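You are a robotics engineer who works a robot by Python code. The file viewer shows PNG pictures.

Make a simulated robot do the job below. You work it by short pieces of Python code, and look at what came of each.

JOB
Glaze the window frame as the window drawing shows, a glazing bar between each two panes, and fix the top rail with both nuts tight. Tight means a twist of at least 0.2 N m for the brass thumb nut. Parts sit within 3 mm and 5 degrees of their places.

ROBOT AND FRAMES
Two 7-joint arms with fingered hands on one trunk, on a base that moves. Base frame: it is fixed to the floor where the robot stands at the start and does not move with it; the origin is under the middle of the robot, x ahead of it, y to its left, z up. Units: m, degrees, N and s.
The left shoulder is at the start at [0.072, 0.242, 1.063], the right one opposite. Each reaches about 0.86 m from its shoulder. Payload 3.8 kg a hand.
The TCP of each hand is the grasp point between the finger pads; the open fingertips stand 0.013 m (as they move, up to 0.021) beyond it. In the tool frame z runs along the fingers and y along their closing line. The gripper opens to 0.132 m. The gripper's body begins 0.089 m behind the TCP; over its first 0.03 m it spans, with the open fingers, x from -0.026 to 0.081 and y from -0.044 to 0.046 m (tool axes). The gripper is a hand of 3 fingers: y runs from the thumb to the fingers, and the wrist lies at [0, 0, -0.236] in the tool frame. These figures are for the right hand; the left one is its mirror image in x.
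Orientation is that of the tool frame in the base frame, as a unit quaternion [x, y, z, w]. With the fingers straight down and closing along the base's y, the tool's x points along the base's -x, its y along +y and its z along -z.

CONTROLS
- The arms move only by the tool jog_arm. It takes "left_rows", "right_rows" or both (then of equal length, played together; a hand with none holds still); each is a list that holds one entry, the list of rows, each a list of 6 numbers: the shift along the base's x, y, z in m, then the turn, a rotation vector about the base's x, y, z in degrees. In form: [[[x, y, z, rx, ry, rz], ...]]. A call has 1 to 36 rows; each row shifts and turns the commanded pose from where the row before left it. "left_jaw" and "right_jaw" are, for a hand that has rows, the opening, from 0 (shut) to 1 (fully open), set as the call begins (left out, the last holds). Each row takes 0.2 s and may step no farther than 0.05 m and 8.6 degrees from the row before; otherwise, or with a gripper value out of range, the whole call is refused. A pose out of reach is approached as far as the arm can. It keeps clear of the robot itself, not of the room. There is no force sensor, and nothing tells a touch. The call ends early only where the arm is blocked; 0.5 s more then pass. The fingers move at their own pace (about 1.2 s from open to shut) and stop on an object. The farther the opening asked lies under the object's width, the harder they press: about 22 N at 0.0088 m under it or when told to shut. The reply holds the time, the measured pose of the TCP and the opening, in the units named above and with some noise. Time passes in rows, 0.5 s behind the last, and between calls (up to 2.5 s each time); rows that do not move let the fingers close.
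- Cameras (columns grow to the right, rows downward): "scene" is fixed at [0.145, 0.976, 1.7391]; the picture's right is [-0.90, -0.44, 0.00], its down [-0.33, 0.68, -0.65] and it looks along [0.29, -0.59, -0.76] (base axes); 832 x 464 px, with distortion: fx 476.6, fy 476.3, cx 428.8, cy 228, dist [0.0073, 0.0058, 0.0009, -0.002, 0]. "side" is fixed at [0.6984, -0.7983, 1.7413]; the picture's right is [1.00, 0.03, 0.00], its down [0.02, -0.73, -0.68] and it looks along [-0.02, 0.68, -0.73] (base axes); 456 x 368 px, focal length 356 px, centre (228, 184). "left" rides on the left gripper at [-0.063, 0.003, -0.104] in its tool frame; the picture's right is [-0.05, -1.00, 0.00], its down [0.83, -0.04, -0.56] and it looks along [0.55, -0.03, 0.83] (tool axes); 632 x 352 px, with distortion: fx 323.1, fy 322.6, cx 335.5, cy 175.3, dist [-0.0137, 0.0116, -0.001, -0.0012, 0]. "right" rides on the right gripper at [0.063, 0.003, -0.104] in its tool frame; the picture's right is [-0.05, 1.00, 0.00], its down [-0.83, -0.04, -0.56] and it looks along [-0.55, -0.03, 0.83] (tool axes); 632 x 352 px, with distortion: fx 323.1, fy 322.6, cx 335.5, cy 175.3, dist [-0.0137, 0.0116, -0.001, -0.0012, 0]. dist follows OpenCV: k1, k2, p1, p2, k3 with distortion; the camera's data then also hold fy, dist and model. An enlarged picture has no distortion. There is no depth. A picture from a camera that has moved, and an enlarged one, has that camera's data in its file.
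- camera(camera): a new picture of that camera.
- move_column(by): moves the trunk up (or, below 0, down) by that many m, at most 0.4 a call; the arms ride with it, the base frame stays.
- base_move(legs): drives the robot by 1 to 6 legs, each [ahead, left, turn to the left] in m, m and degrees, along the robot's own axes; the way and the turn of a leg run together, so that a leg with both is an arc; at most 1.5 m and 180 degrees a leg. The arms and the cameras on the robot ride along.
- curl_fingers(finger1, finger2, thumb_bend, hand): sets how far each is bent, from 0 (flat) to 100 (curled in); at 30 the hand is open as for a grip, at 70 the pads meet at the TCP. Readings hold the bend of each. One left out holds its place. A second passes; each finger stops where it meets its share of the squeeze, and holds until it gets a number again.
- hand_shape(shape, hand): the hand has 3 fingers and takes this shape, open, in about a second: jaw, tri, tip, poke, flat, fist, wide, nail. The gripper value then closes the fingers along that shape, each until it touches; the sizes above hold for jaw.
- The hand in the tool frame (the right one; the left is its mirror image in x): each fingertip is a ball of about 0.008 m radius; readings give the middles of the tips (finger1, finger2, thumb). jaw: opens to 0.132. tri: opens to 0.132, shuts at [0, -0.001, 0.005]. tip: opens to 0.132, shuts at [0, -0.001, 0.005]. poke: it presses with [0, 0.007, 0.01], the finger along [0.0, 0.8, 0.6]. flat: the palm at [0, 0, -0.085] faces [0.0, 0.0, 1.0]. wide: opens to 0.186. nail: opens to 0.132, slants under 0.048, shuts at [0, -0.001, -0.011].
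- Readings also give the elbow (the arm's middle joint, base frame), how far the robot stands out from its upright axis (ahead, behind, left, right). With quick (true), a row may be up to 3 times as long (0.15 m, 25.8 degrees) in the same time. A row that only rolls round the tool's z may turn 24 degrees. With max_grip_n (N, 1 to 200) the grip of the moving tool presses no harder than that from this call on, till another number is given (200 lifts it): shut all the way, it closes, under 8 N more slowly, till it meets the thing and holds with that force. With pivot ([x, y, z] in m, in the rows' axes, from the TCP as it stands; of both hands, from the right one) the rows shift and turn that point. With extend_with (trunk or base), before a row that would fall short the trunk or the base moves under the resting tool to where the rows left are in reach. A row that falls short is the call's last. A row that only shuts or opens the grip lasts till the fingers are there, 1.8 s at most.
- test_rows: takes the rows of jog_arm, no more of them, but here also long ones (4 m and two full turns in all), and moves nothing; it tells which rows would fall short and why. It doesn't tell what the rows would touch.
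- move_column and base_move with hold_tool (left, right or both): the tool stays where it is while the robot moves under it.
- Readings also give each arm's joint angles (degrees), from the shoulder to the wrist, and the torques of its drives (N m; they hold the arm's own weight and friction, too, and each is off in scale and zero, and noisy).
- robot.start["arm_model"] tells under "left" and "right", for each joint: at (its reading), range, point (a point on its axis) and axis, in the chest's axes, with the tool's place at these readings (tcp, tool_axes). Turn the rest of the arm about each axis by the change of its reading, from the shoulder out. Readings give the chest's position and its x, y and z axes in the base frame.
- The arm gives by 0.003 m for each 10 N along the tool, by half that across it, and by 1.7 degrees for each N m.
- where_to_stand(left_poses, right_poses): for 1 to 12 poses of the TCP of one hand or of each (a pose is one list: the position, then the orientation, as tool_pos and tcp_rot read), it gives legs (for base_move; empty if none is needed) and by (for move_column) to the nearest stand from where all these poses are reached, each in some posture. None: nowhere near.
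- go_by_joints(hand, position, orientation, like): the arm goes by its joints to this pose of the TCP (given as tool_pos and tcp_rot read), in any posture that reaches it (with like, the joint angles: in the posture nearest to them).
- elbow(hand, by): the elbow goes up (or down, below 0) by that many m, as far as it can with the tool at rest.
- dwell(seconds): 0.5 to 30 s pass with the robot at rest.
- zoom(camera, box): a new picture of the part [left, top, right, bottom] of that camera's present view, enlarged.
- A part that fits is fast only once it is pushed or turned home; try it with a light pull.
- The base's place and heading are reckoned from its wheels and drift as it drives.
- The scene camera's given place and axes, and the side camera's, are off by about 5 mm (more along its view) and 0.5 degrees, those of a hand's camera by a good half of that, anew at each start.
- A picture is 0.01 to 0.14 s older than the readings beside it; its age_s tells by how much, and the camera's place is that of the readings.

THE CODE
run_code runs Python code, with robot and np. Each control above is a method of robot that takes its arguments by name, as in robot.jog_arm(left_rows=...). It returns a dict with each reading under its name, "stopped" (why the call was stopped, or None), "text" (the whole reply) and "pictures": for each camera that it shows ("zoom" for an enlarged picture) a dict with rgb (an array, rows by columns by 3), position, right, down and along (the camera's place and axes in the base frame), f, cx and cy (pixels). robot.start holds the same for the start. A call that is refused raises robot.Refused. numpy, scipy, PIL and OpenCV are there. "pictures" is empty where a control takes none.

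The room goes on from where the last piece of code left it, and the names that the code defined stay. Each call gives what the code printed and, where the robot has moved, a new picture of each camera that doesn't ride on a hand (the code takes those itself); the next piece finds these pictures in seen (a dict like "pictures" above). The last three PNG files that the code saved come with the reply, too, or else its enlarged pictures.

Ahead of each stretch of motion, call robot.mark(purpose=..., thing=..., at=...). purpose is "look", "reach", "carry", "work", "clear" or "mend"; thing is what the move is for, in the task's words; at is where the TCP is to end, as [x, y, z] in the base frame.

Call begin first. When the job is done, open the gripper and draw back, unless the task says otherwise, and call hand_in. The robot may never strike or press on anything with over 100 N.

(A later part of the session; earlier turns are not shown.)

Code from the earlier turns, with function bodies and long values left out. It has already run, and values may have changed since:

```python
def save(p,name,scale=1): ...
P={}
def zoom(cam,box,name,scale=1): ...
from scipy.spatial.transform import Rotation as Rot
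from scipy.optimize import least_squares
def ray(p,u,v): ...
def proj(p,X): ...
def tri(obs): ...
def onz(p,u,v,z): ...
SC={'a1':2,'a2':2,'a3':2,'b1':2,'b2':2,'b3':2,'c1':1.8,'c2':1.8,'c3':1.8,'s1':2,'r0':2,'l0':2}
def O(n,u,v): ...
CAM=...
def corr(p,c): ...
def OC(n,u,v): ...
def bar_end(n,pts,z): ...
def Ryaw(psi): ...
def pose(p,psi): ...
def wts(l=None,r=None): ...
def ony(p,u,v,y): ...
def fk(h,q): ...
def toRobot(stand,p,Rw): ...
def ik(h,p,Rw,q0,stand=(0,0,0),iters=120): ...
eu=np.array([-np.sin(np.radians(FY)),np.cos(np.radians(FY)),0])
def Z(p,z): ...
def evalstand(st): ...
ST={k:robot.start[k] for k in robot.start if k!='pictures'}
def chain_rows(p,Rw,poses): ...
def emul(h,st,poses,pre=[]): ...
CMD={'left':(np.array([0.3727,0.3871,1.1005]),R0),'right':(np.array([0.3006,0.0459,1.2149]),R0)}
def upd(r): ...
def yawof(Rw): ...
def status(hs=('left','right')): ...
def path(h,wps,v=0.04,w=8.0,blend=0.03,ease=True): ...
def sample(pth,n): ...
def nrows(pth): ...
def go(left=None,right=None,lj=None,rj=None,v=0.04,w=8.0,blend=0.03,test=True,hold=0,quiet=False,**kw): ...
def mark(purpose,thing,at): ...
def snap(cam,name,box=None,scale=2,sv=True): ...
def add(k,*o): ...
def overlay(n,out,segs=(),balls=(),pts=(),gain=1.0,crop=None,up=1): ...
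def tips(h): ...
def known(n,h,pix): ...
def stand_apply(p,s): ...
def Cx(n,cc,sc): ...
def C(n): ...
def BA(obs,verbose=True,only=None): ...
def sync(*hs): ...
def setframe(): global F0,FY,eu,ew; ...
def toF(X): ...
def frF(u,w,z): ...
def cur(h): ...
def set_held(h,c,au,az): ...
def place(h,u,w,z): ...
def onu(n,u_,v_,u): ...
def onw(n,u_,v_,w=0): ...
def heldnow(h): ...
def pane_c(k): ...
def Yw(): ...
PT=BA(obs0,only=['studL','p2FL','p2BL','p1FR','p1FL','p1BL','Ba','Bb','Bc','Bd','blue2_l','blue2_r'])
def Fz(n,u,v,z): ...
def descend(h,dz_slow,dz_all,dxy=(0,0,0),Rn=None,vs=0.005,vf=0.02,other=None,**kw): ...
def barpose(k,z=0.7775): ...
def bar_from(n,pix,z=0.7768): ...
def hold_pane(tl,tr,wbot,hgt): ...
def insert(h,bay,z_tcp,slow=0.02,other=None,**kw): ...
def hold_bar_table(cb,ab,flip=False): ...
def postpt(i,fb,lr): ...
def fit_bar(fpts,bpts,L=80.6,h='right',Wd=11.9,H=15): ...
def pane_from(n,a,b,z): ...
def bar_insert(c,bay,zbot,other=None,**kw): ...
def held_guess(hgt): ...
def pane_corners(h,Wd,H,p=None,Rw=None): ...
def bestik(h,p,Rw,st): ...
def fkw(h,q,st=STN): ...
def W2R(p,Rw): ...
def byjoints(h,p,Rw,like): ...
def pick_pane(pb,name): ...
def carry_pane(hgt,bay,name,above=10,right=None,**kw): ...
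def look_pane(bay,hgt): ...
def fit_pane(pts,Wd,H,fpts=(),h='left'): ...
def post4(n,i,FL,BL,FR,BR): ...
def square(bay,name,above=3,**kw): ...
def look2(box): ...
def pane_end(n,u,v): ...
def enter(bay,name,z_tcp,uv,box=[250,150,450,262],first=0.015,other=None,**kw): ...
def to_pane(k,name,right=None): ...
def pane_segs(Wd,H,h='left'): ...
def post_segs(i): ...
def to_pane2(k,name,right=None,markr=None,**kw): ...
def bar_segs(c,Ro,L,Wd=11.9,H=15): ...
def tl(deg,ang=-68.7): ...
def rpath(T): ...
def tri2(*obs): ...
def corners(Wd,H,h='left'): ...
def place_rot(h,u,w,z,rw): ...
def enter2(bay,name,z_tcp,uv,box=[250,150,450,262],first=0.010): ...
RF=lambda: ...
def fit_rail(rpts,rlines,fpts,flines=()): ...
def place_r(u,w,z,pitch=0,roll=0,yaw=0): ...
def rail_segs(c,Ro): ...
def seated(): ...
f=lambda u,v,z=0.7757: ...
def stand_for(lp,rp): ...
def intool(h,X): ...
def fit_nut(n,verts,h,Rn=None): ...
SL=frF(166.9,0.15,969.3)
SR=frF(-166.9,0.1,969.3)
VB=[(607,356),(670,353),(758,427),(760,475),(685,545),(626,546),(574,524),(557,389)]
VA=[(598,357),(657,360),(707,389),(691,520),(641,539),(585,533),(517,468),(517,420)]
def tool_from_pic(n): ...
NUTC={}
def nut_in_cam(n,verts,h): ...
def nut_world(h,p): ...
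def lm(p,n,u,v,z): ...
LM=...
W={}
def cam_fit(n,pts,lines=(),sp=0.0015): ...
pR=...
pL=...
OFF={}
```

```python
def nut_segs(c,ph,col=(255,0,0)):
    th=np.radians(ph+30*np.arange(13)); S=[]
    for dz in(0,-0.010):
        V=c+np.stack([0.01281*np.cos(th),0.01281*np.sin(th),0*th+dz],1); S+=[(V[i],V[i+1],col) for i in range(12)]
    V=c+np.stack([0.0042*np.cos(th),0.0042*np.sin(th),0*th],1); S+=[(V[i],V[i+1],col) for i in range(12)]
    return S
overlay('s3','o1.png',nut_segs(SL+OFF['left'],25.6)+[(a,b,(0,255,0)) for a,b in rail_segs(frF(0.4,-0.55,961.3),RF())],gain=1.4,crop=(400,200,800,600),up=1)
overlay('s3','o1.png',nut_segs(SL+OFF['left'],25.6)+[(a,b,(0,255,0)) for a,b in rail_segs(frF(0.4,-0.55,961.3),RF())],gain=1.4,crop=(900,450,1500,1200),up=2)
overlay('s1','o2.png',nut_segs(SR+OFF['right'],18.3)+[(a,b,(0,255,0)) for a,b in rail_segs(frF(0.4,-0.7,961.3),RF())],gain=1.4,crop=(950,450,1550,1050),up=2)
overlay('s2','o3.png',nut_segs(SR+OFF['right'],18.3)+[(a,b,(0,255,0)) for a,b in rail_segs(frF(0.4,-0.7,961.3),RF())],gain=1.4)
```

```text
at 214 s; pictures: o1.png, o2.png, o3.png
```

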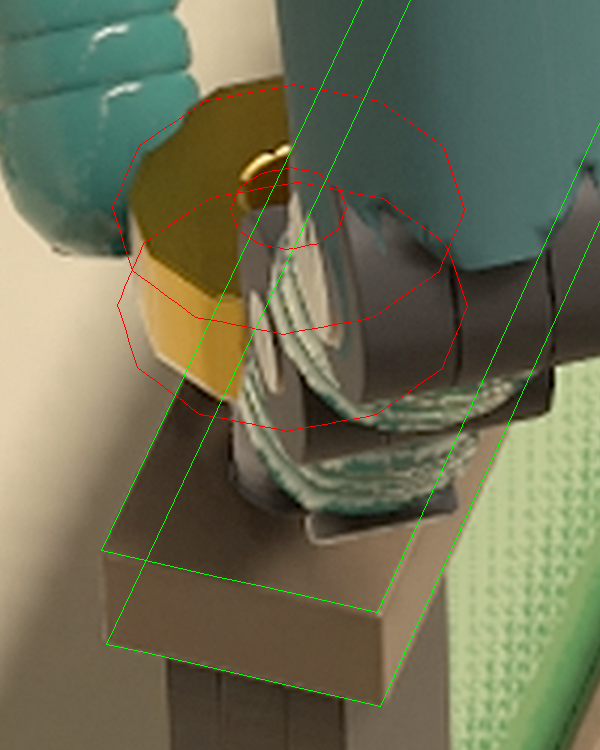

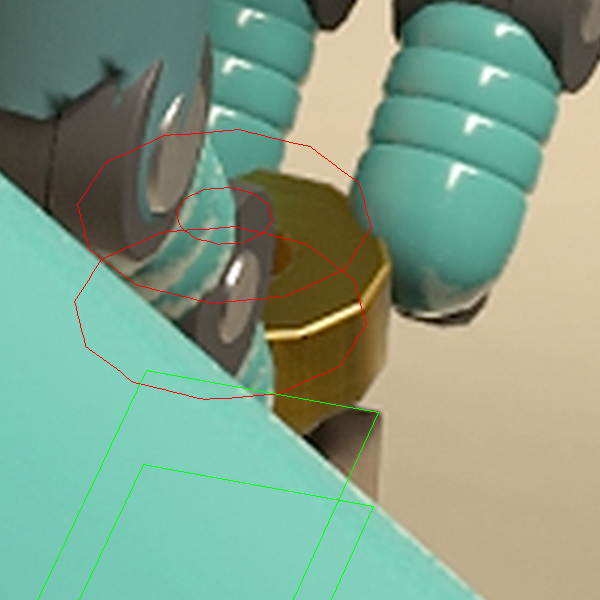

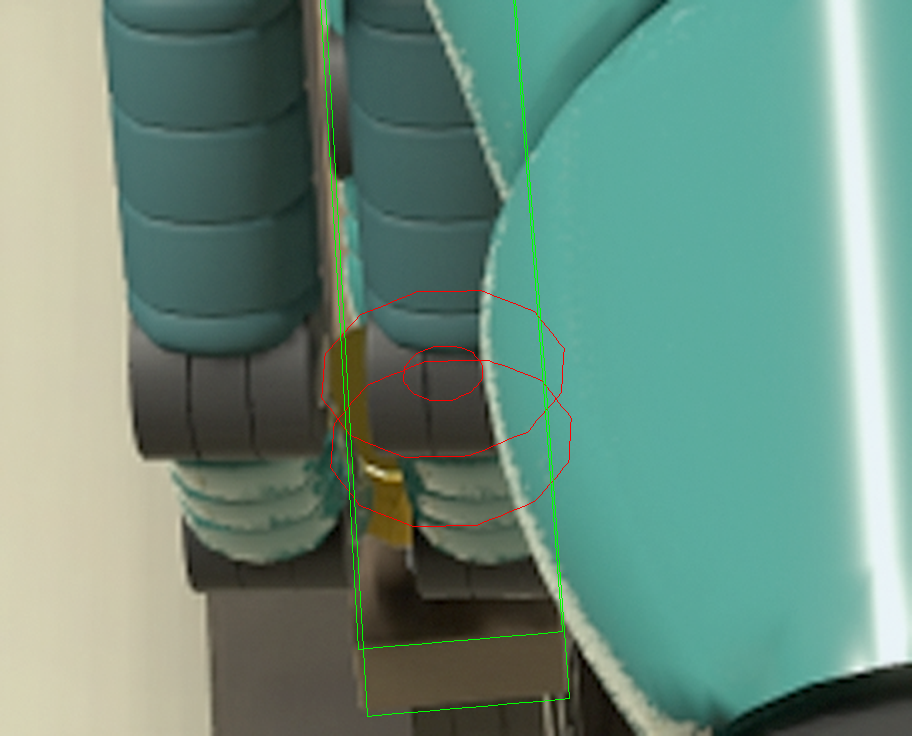

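```python
def joint_nut(h,nh,Vh,pts,lines,ext,S,sp=0.002,Rpri=(0.0128,0.0003),ph0=0):
    p0=C(nh)
    def model(x):
        Ro=Rot.from_rotvec([x[3],x[4],0]); th=x[5]+np.arange(12)*np.pi/6
        return S+x[:3]+Ro.apply(np.stack([x[6]*np.cos(th),x[6]*np.sin(th),0*th],1))
    def near(p,n,M,v,s):
        d=(proj(p,M)*SC[n]-np.array(v))/SC[n]/p['f']*np.linalg.norm(M[0]-p['position']); return list(d[np.argmin((d**2).sum(1))]/(s/1000))
    def res(x):
        p=corr(p0,x[7:13]); M=model(x); r=[]
        for v in Vh: r+=near(p,nh,M,v,0.15)
        for n,u,v in ext: r+=near(C(n),n,M,(u,v),0.35)
        for u,v,X,s in pts: r+=list((proj(p,X)[0]-np.array([u,v])/SC[nh])/p['f']*np.linalg.norm(X-p['position'])/(s/1000))
        for u,v,A,D,s in lines:
            o,d=ray(p,u/SC[nh],v/SC[nh]); nn=np.cross(d,D); nn/=np.linalg.norm(nn); r.append((A-o)@nn/(s/1000))
        return np.r_[r,x[7:10]/sp,x[10:13]/np.radians(0.2),x[3:5]/np.radians(3),(x[6]-Rpri[0])/Rpri[1]]
    x0=np.r_[OFF[h],0,0,np.radians(ph0),0.0128,np.zeros(6)]
    s=least_squares(res,x0,x_scale=0.001); x=s.x; p=corr(p0,x[7:13])
    print(h,'nut top - stud',(x[:3]*1000).round(2),'tilt',np.degrees(x[3:5]).round(1),'ph %.1f R %.2f'%(np.degrees(x[5]),x[6]*1000),'cam shift',((p['position']-p0['position'])*1000).round(1),'\n res',s.fun.round(1))
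    return x,p
cr=lambda n,o,L:[(n,(x+o[0])/2,(y+o[1])/2) for x,y in L]
extR=cr('s1',(950,450),[(388,266),(358,311),(303,335),(328,183),(264,170)])+[('s2',398,478),('s2',365,466)]
extL=cr('s3',(900,450),[(131,201),(152,257),(207,293),(210,96),(277,77)])
ptsR=[(734,267,LM['R_corner'],0.2),(774,33,LM['R_screw'],0.4),(748,188,LM['R_base'],0.4)]; lnR=[(0,386,LM['R_edgeB'],eu,0.2),(0,528,LM['R_edgeF'],eu,0.2)]
ptsL=[(756,360,LM['L_corner'],0.2),(736,140,LM['L_screw'],0.4)]; lnL=[(244,0,LM['L_edgeF'],eu,0.2),(0,45,LM['L_edgeB'],eu,0.2),(372,277,LM['L_edgeB'],eu,0.2)]
xR,pR=joint_nut('right','k1',VB,ptsR,lnR,extR,SR,ph0=18.3)
xL,pL=joint_nut('left','l1',VA,ptsL,lnL,extL,SL,ph0=25.6)
```

```text
right nut top - stud [-1.17 -0.02 14.94] tilt [-1.4 -1.1] ph 18.4 R 12.73 cam shift [-3.3  1.2 -2.4] 
 res [ 0.2  0.7  0.1  0.5  0.1 -1.7 -0.7  0.5 -1.4 -0.9  0.7  0.   1.2  0.9 -0.  -0.9 -1.  -0.1 -0.2 -0.5 -1.1  0.6 -1.2 -0.2 -2.8 -1.5 -0.8  1.5 -7.
 -0.8 -0.5  1.   0.7 -0.9 -0.4 -0.2  0.7 -1.5 -0.6  0.7  1.9  1.4  0.5 -1.7 -0.5 -0.4 -0.2]
left nut top - stud [-0.66 -1.81 17.87] tilt [0.3 1.5] ph 25.8 R 12.55 cam shift [-3.3 -0.1 -1.7] 
 res [-0.1 -1.1 -0.1  0.2 -1.8  1.1 -1.1  0.2  0.4 -0.5  3.   1.2 -0.4 -0.1 -0.3 -0.1 -1.5 -0.5 -1.7  0.3 -0.3  1.9  0.9 -0.5  4.9 -0.1  0.9 -1.1 -0.1
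 -0.  -0.1 -1.3  1.3  1.2 -1.5  0.   0.5  0.7  0.4  0.1  0.5 -0.8]
at 214 s; pictures: none, as the robot has not moved
```

```python
snap('scene','s1',[448,98,466,118],1.5,sv=False); snap('scene','s3',[402,180,420,206],1.5,sv=False); snap('right','k3',[310,135,360,175],1.5)
print(P['s1']['f']/476.6,P['s3']['f']/476.6)
overlay('s1','o1.png',gain=1.6,up=2,crop=(900,400,1700,1000)); overlay('s3','o2.png',gain=1.6,up=2,crop=(850,300,1650,1100))
```

```text
15.50503566932438 15.50503566932438
at 214 s; pictures: k3.png, o1.png, o2.png
```

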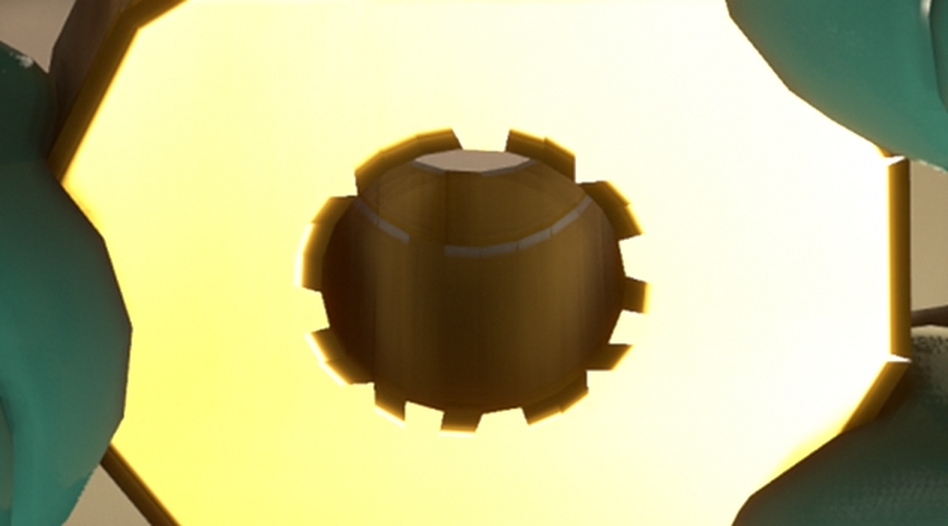

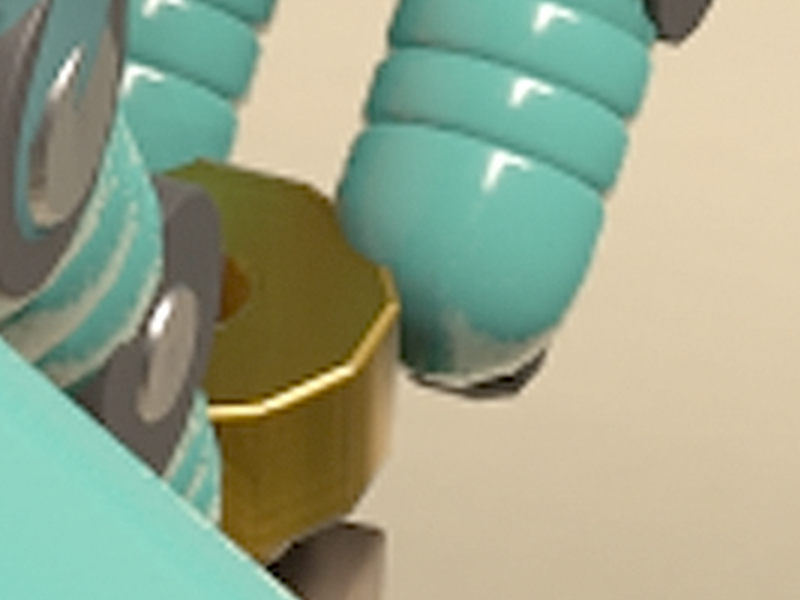

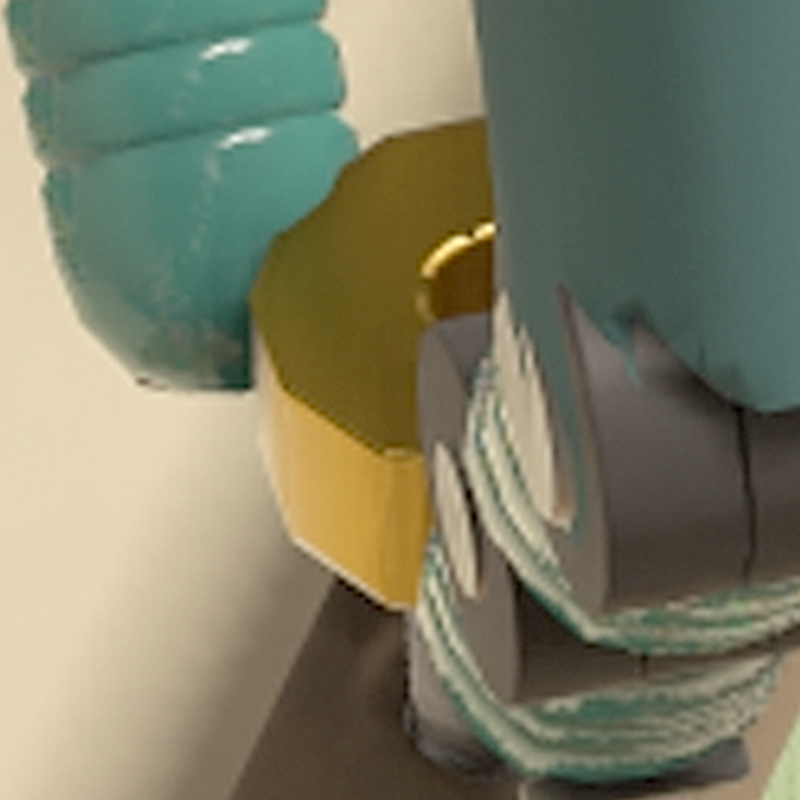

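```python
extR=cr('s1',(900,400),[(398,302),(352,374),(265,411),(310,186),(205,160)])+[('s2',398,478)]
extL=cr('s3',(850,300),[(250,297),(281,388),(384,452),(385,141)])
xR,pR=joint_nut('right','k1',VB,ptsR,lnR,extR,SR,ph0=18.3)
xL,pL=joint_nut('left','l1',VA,ptsL,lnL,extL,SL,ph0=25.6)
overlay('s1','o1.png',nut_segs(SR+xR[:3],np.degrees(xR[5])),gain=1.6,up=2,crop=(900,400,1700,1000)); overlay('s3','o2.png',nut_segs(SL+xL[:3],np.degrees(xL[5])),gain=1.6,up=2,crop=(850,300,1650,1100))
overlay('s2','o3.png',nut_segs(SR+xR[:3],np.degrees(xR[5])),gain=1.6)
```

```text
right nut top - stud [-1.66  0.29 15.2 ] tilt [-1.  -0.6] ph 18.0 R 12.97 cam shift [-2.5  1.3 -0.1] 
 res [ 0.5  0.6  0.3  0.4 -0.  -1.8 -0.9  0.6 -1.7 -0.5  0.5  0.5  1.   1.3  0.2 -0.9 -0.3  0.8  0.4 -0.2 -0.3  0.9 -1.  -1.1 -1.7 -1.4 -2.6  0.8 -0.2
  0.1  0.4 -0.4 -0.2 -0.5  0.1 -0.5 -0.7  1.   0.8  1.3  0.2 -0.9 -0.3 -0.2  0.6]
left nut top - stud [-0.99 -2.   18.33] tilt [-0.5  1.5] ph 25.6 R 12.60 cam shift [-3.7 -0.3 -1.4] 
 res [ 0.3 -1.2  0.6  0.1 -1.   1.1 -1.  -0.1  0.2 -0.7  2.6  1.  -0.9 -0.1 -0.6 -0.2  0.2 -0.1  0.1  0.1 -1.2  0.5  0.7 -0.8  0.3 -0.6  0.1 -0.   0.4
 -1.2  1.5  1.2 -1.6 -0.2  0.3  0.6  0.2 -0.2  0.5 -0.7]
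at 214 s; pictures: o1.png, o2.png, o3.png
```

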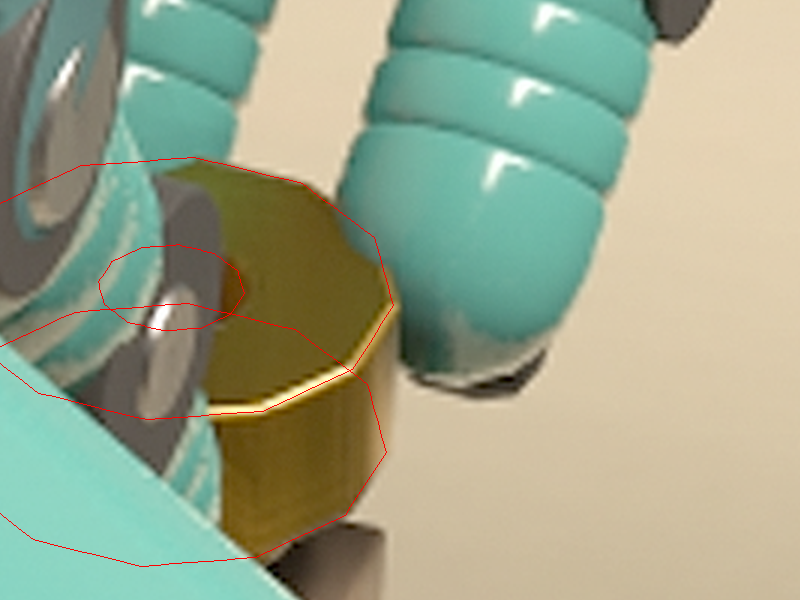

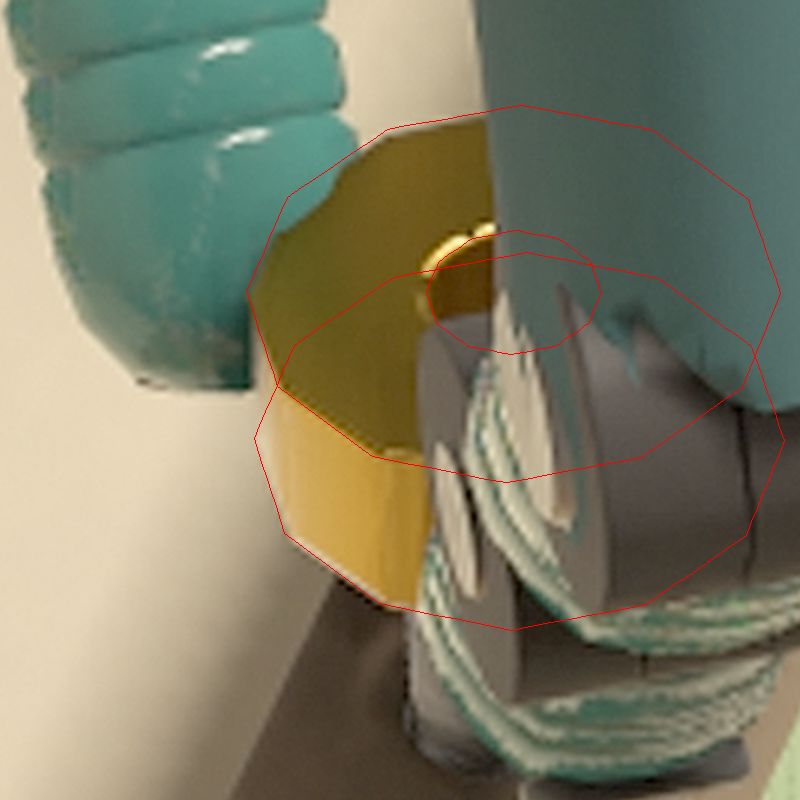

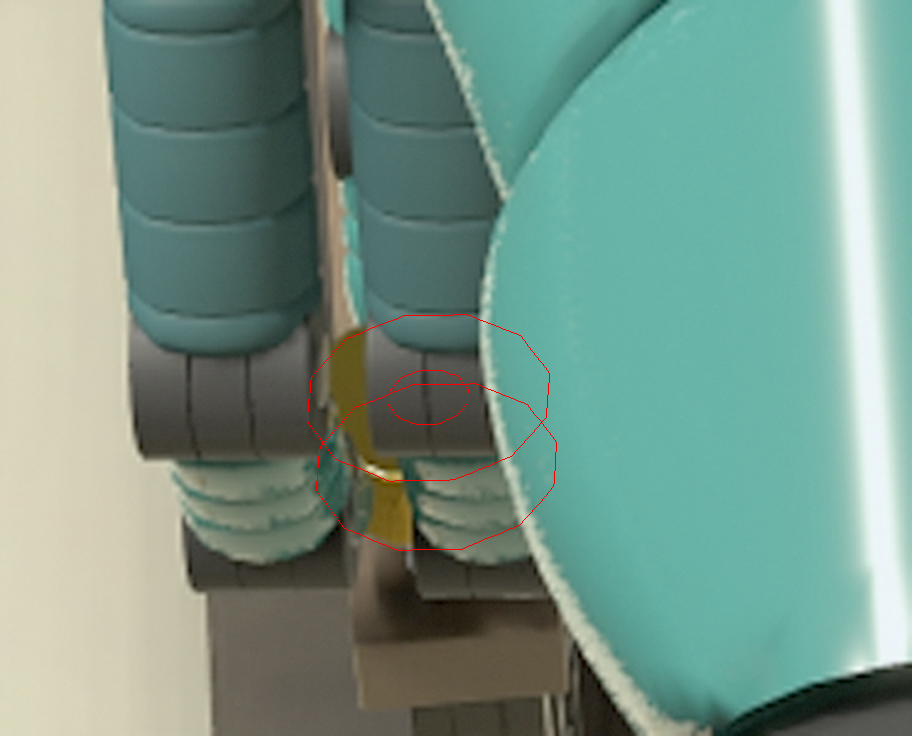

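```python
snap('right','n_r0',[200,20,460,230],2)
snap('left','n_l0',[200,20,460,230],2)
a=snap('scene','n_sl0',[385,160,445,220],1,sv=False)
b=snap('scene','n_sr0',[425,78,485,138],1,sv=False)
c=snap('side','n_dr0',[166,142,208,184],1,sv=False)
from PIL import Image
def sheet(names,out,H=500):
    ims=[Image.fromarray(P[n]['rgb']) for n in names]
    ims=[im.resize((int(im.width*H/im.height),H),Image.BICUBIC) for im in ims]
    W=sum(im.width for im in ims); o=Image.new('RGB',(W,H)); x=0
    for im in ims: o.paste(im,(x,0)); x+=im.width
    o.save(out)
sheet(['n_sl0','n_sr0','n_dr0'],'sheet.png')
import os; print(os.getcwd())
import dis
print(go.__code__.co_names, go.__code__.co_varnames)
```

```text
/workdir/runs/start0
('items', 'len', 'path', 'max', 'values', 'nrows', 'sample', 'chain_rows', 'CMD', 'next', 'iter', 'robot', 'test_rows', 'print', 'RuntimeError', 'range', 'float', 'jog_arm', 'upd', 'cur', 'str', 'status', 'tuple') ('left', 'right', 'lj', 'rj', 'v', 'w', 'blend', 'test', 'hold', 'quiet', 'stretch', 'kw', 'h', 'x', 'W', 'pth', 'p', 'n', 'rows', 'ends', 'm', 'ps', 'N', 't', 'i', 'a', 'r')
at 214 s; pictures: n_r0.png, n_l0.png
```

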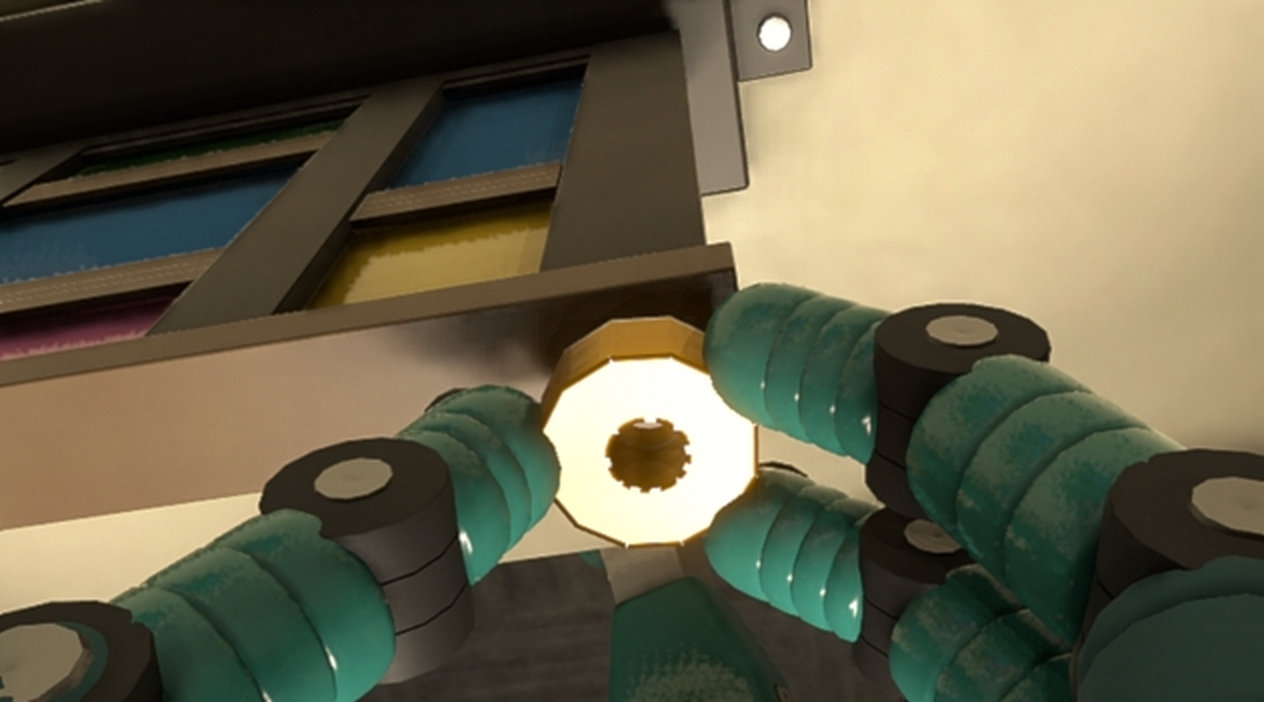

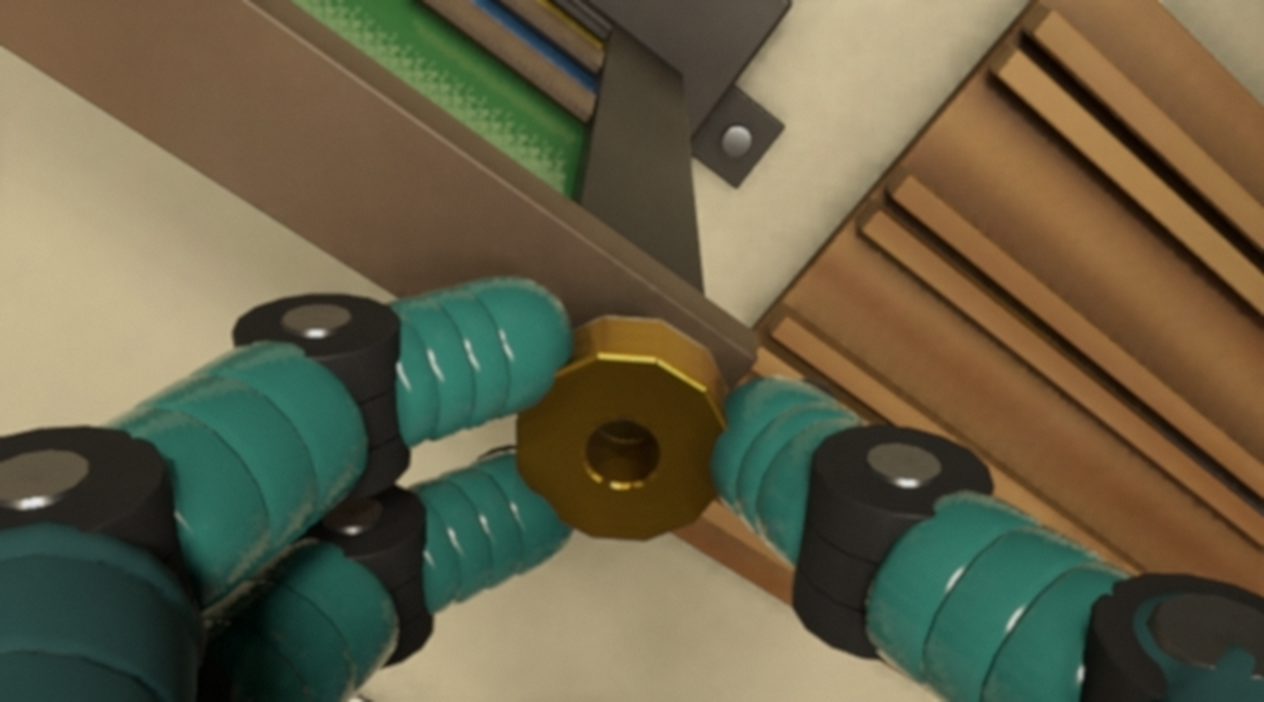

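View /workdir/runs/start0/sheet.png

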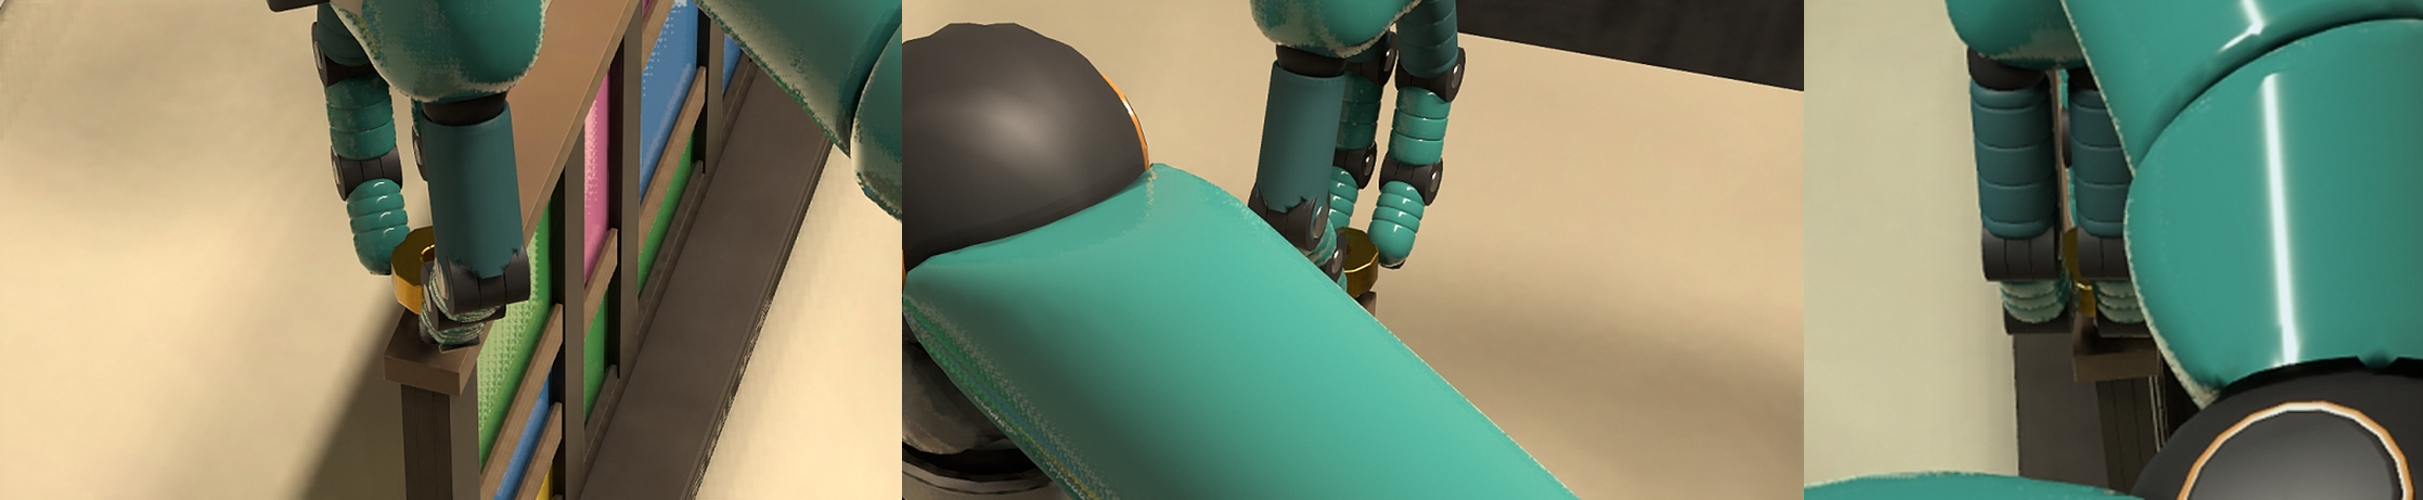

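```python
pl,Rl=CMD['left']; pr,Rr=CMD['right']
pl1=pl+np.array([0.0010,0.0020,-0.0008]); pr1=pr+np.array([0.0015,-0.0003,0])
pl2=pl1+np.array([0,0,-0.0022]); pr2=pr1+np.array([0,0,-0.0002])
mark('carry','brass thumb nuts',pr2)
r=go(left=[(pl1,Rl),(pl2,Rl)],right=[(pr1,Rr),(pr2,Rr)],v=0.0015,blend=0.0,hold=1)
print(ST['left_joint torques'],ST['right_joint torques'])
snap('right','n_r1',[200,20,460,230],2)
snap('left','n_l1',[200,20,460,230],2)
a=snap('scene','n_sl1',[395,178,430,213],1,sv=False)
b=snap('scene','n_sr1',[440,93,475,128],1,sv=False)
c=snap('side','n_dr1',[172,152,200,180],1,sv=False)
sheet(['n_sl1','n_sr1','n_dr1'],'sheet.png')
```

```text
left pos [0.5052 0.318  0.9864] err mm [-0.3  0.6 -0.8] yaw -138.0 roterr [ 0.08 -0.21 -0.03] open 0.0162 q [128.  85. -84. 107. -70.  94. 160.] elb [0.22 0.43 1.19]
right pos [ 0.5549 -0.0134  0.9876] err mm [-0.2  1.1  1.6] yaw -178.2 roterr [-0.11 -0.   -0.18] open 0.0139 q [ 122.   52.  -62.  113.  108. -100. -158.] elb [ 0.64 -0.29  1.16]
t 214.8 stopped None chest [0.1951, -0.0994, 1.0753]
[11.66, 2.16, 6.34, -1.0, -0.02, -0.14, -0.21] [12.12, 2.45, 5.74, -1.68, -0.14, -0.16, -0.02]
at 215 s; pictures: scene, side, n_r1.png, n_l1.png
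```

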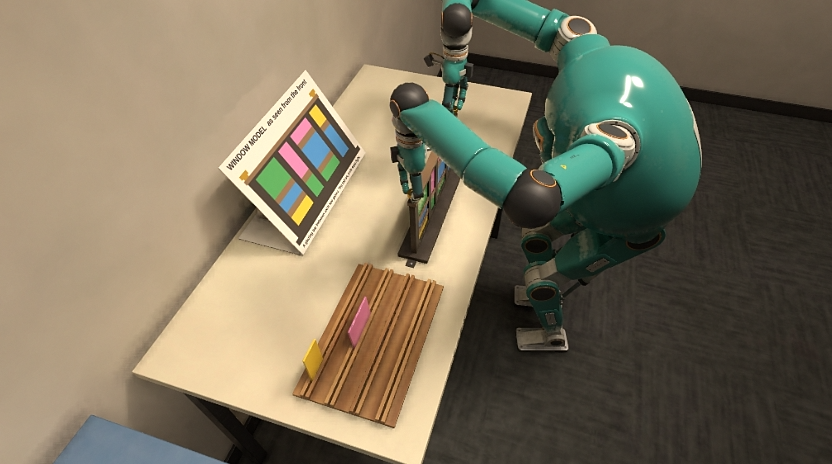

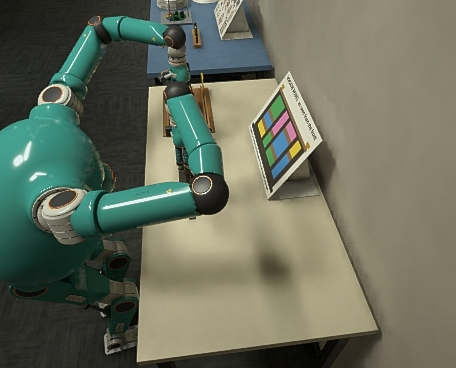

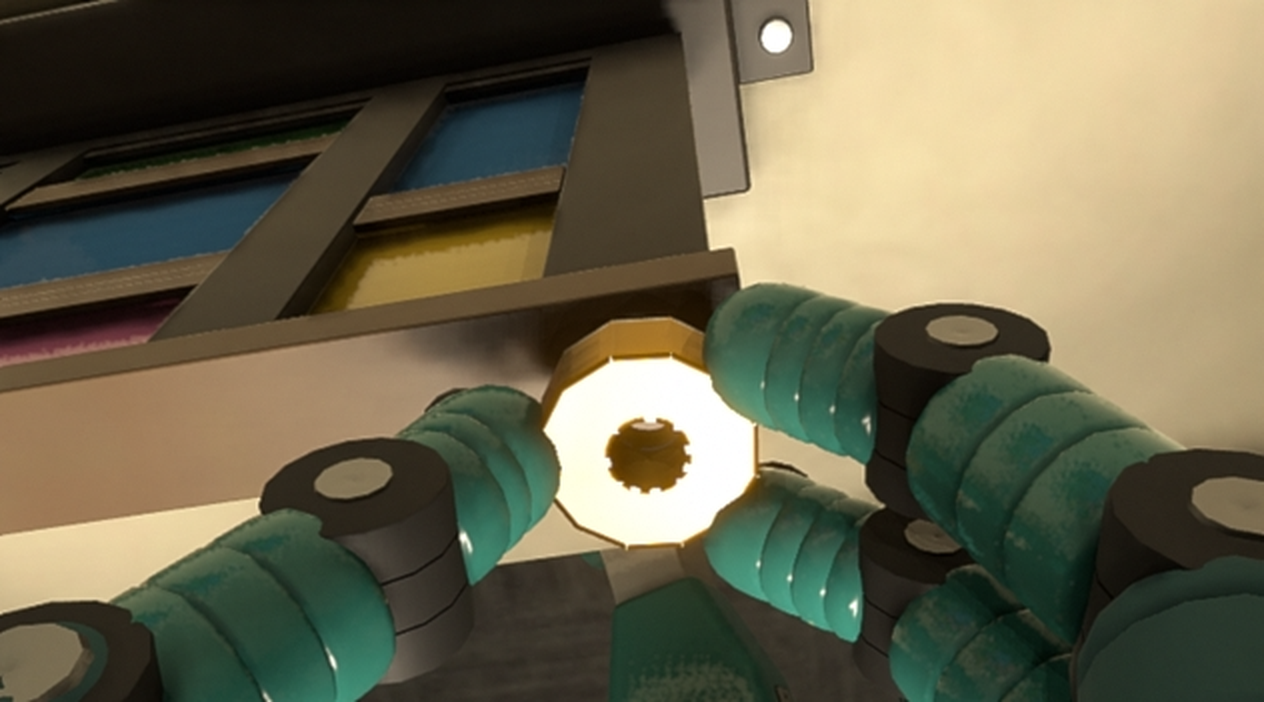

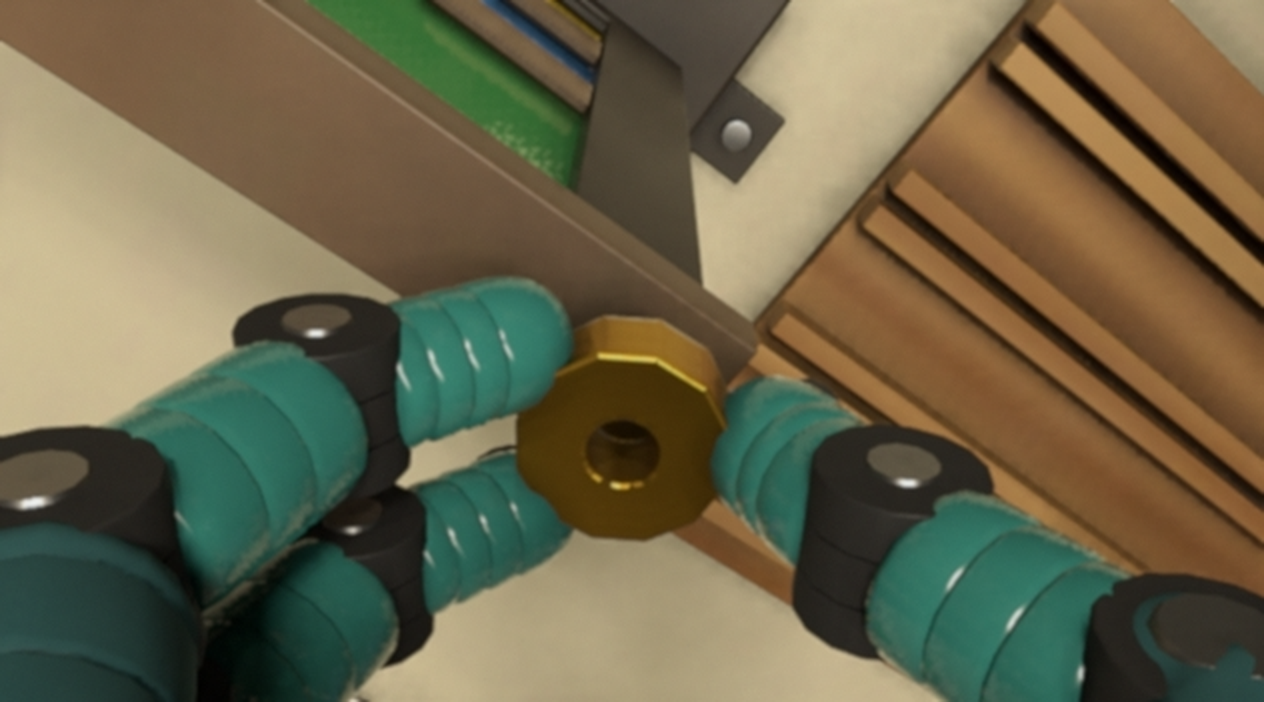

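View /workdir/runs/start0/sheet.png

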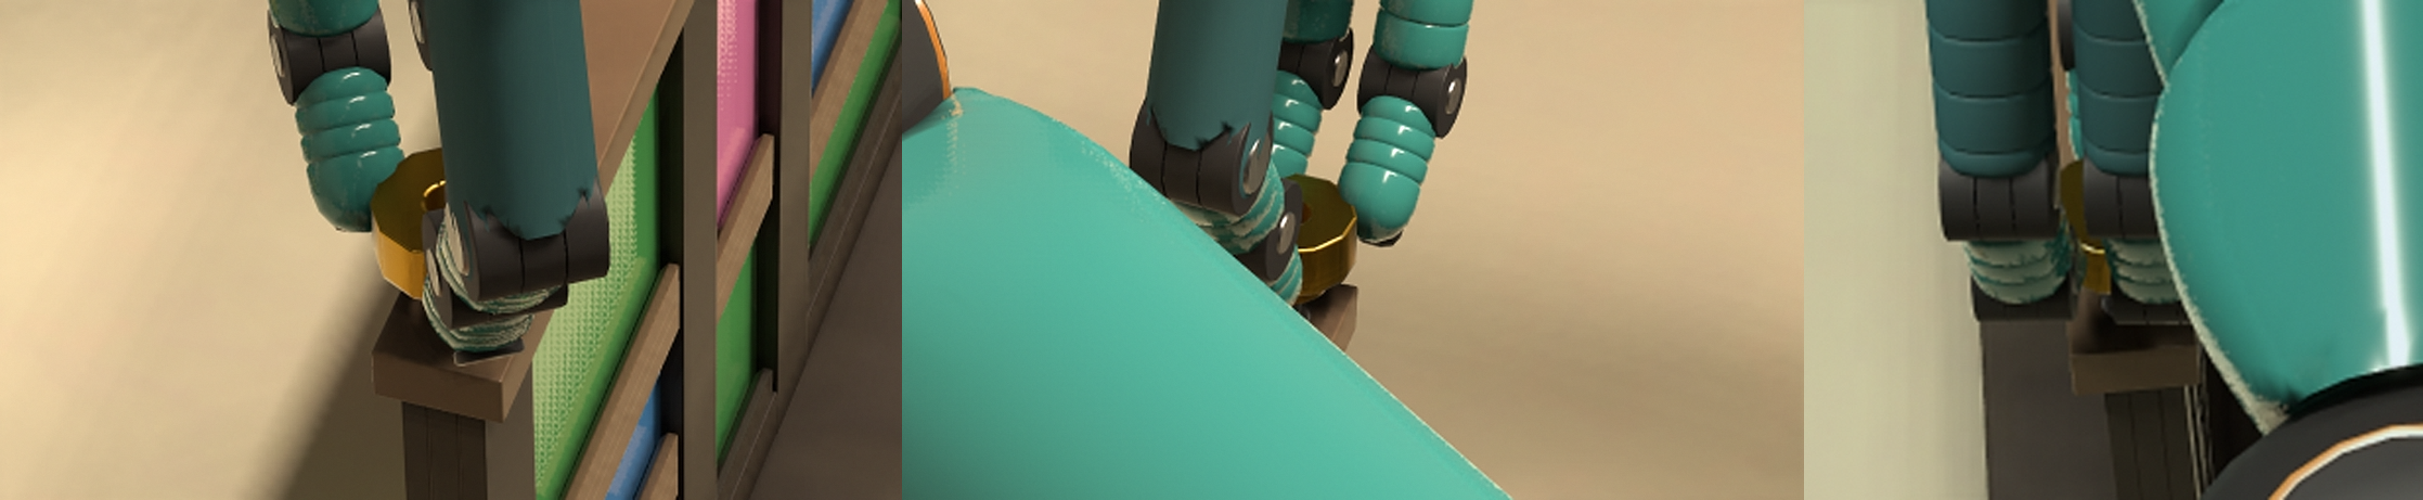

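```python
import cv2
print(ptsR,lnR,extR,'\n',ptsL,lnL,extL,'\n',VB,VA)
def track(n0,n1,u,v,half=25,srch=40):
    s=SC[n0]
    a=cv2.resize(cv2.cvtColor(P[n0]['rgb'],cv2.COLOR_RGB2GRAY),None,fx=s,fy=s,interpolation=cv2.INTER_CUBIC).astype(np.float32)
    b=cv2.resize(cv2.cvtColor(P[n1]['rgb'],cv2.COLOR_RGB2GRAY),None,fx=s,fy=s,interpolation=cv2.INTER_CUBIC).astype(np.float32)
    pad=half+srch+2
    a=cv2.copyMakeBorder(a,pad,pad,pad,pad,cv2.BORDER_REPLICATE); b=cv2.copyMakeBorder(b,pad,pad,pad,pad,cv2.BORDER_REPLICATE)
    ui,vi=int(round(u))+pad,int(round(v))+pad
    t=a[vi-half:vi+half+1,ui-half:ui+half+1]; w=b[vi-half-srch:vi+half+srch+1,ui-half-srch:ui+half+srch+1]
    m=cv2.matchTemplate(w,t,cv2.TM_CCOEFF_NORMED); j,i=np.unravel_index(m.argmax(),m.shape)
    def sub(x0,x1,x2): 
        d=x0-2*x1+x2; return 0 if abs(d)<1e-9 else 0.5*(x0-x2)/d
    du=i-srch+(sub(*m[j,i-1:i+2]) if 0<i<m.shape[1]-1 else 0); dv=j-srch+(sub(*m[j-1:j+2,i]) if 0<j<m.shape[0]-1 else 0)
    return u+du,v+dv,m.max()
for pts,a,b in((ptsR,'n_r0','n_r1'),(ptsL,'n_l0','n_l1')):
    for u,v,X,s in pts: print(a,(u,v),np.round(track(a,b,u,v),2))
def jac(h):
    m=ST['arm_model'][h]; q=np.radians(np.array(ST[h+'_joint angles'])-np.array(m['at']))
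    Rm=Rot.identity(); t=np.zeros(3); pts=[];axs=[]
    for i in range(7):
        p=Rm.apply(m['point'][i])+t; a=Rm.apply(m['axis'][i]); a/=np.linalg.norm(a); pts.append(p); axs.append(a)
        Ri=Rot.from_rotvec(a*q[i]); t=Ri.apply(t-p)+p; Rm=Ri*Rm
    tcp=Rm.apply(m['tcp'])+t; Cx=np.array(ST['chest axes']).T
    J=np.stack([np.r_[Cx@np.cross(a,tcp-p),Cx@a] for p,a in zip(pts,axs)],1)
    return J,Cx@tcp+np.array(ST['chest position'])
T0={'left':np.array([11.77,2.61,6.34,-1.16,0.04,-0.12,-0.22]),'right':np.array([12.35,2.26,6.17,-1.21,-0.01,-0.11,-0.02])}
def force(h,t0=None):
    J,tcp=jac(h); d=np.array(ST[h+'_joint torques'])-(T0[h] if t0 is None else t0)
    w=1/np.array([.3,.3,.3,.3,.1,.1,.1])
    F=np.linalg.lstsq(J[:3].T*w[:,None],d*w,rcond=None)[0]
    return F.round(1)
for h in('left','right'): print(h,jac(h)[1],ST[h+'_tool_pos'],'force by the tool',force(h)); print(jac(h)[0][:3].round(2))
```

```text
[(734, 267, array([ 0.5671, -0.0251,  0.9613]), 0.2), (774, 33, array([ 0.5606, -0.0484,  0.7655]), 0.4), (748, 188, array([ 0.52  , -0.0419,  0.773 ]), 0.4)] [(0, 386, array([0.5491, 0.0909, 0.9613]), array([-0.1507,  0.9886,  0.    ]), 0.2), (0, 528, array([0.5262, 0.099 , 0.9613]), array([-0.1507,  0.9886,  0.    ]), 0.2)] [('s1', 649.0, 351.0), ('s1', 626.0, 387.0), ('s1', 582.5, 405.5), ('s1', 605.0, 293.0), ('s1', 552.5, 280.0), ('s2', 398, 478)] 
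 [(756, 360, array([0.4921, 0.3265, 0.9613]), 0.2), (736, 140, array([0.4999, 0.3498, 0.7645]), 0.4)] [(244, 0, array([0.5021, 0.2623, 0.9613]), array([-0.1507,  0.9886,  0.    ]), 0.2), (0, 45, array([0.527 , 0.2376, 0.9613]), array([-0.1507,  0.9886,  0.    ]), 0.2), (372, 277, array([0.527 , 0.2376, 0.9613]), array([-0.1507,  0.9886,  0.    ]), 0.2)] [('s3', 550.0, 298.5), ('s3', 565.5, 344.0), ('s3', 617.0, 376.0), ('s3', 617.5, 220.5)] 
 [(607, 356), (670, 353), (758, 427), (760, 475), (685, 545), (626, 546), (574, 524), (557, 389)] [(598, 357), (657, 360), (707, 389), (691, 520), (641, 539), (585, 533), (517, 468), (517, 420)]
n_r0 (734, 267) [705.63 229.63   0.95]
n_r0 (774, 33) [775.39  35.76   0.99]
n_r0 (748, 188) [749.38 190.48   0.99]
n_l0 (756, 360) [754.48 355.61   0.95]
n_l0 (736, 140) [735.73 134.22   0.99]
left [0.5004 0.3209 0.9854] [0.4988, 0.3209, 0.9864] force by the tool [ 0.3 -0.1 -0.5]
[[ 0.14 -0.15  0.15 -0.16 -0.11 -0.21  0.  ]
 [-0.07  0.32 -0.12 -0.22 -0.21  0.11  0.  ]
 [ 0.39  0.08  0.3  -0.1  -0.   -0.    0.  ]]
right [ 0.5493 -0.0087  0.9871] [0.5493, -0.0104, 0.9876] force by the tool [ 0.8  0.1 -0.8]
[[ 0.    0.3  -0.05 -0.21 -0.21 -0.1  -0.  ]
 [ 0.11 -0.2   0.14 -0.12 -0.09  0.22  0.  ]
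 [ 0.35  0.1   0.29 -0.08  0.    0.   -0.  ]]
at 215 s; pictures: none, as the robot has not moved
```

```python
def gray(n):
    s=SC[n]; return cv2.resize(cv2.cvtColor(P[n]['rgb'],cv2.COLOR_RGB2GRAY),None,fx=s,fy=s,interpolation=cv2.INTER_CUBIC).astype(np.float32)
def edge(n,u,v,axis,r=14):
    g=gray(n)
    if axis=='v': pr=g[v-r:v+r+1,u-2:u+3].mean(1)
    else: pr=g[v-2:v+3,u-r:u+r+1].mean(0)
    d=np.abs(np.gradient(pr)); k=d.argmax(); lo,hi=max(k-3,0),min(k+4,len(d)); x=(np.arange(lo,hi)*d[lo:hi]).sum()/d[lo:hi].sum()-r
    return (u,v+x+.5) if axis=='v' else (u+x+.5,v)
for n in('n_r0','n_r1'):
    print(n,edge(n,10,527,'v'),edge(n,200,503,'v'),edge(n,10,362,'v',10),edge(n,600,262,'v',10),edge(n,736,262,'u',10))
print(track('n_r0','n_r1',731,243,14,12))
for n in('n_l0','n_l1'):
    print(n,edge(n,20,55,'v'),edge(n,350,258,'v'),edge(n,300,38,'v'),edge(n,500,162,'v'))
print(track('n_l0','n_l1',756,330,14,16))
im=np.vstack([np.hstack([cv2.resize(P[n]['rgb'],None,fx=2,fy=2,interpolation=cv2.INTER_CUBIC)[v0:v0+120,u0:u0+140] for n in ns]) for ns,u0,v0 in((('n_r0','n_r1'),670,210),(('n_l0','n_l1'),680,290))])
Image.fromarray(im).resize((1120,960),Image.BICUBIC).save('crop.png')
```

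```text
n_r0 (10, np.float64(529.3738827235411)) (200, np.float64(501.36111120704544)) (10, np.float64(359.2586911328411)) (600, np.float64(261.6801803355009)) (np.float64(734.3161159298083), 262)
n_r1 (10, np.float64(534.0359117708153)) (200, np.float64(506.0918367205712)) (10, np.float64(364.52205895483837)) (600, np.float64(267.9981274767402)) (np.float64(736.6580012254425), 262)
(np.float64(734.403264850378), np.float64(248.81035546958447), np.float32(0.9963821))
n_l0 (20, np.float64(58.46167272997455)) (350, np.float64(268.3530970210523)) (300, np.float64(36.944759730286876)) (500, np.float64(150.9339620106526))
n_l1 (20, np.float64(53.493431704921065)) (350, np.float64(264.3803420759674)) (300, np.float64(27.03658548184023)) (500, np.float64(168.72222264759665))
(np.float64(757.2437984794378), np.float64(324.4325661063194), np.float32(0.9760342))
at 215 s; pictures: crop.png
```

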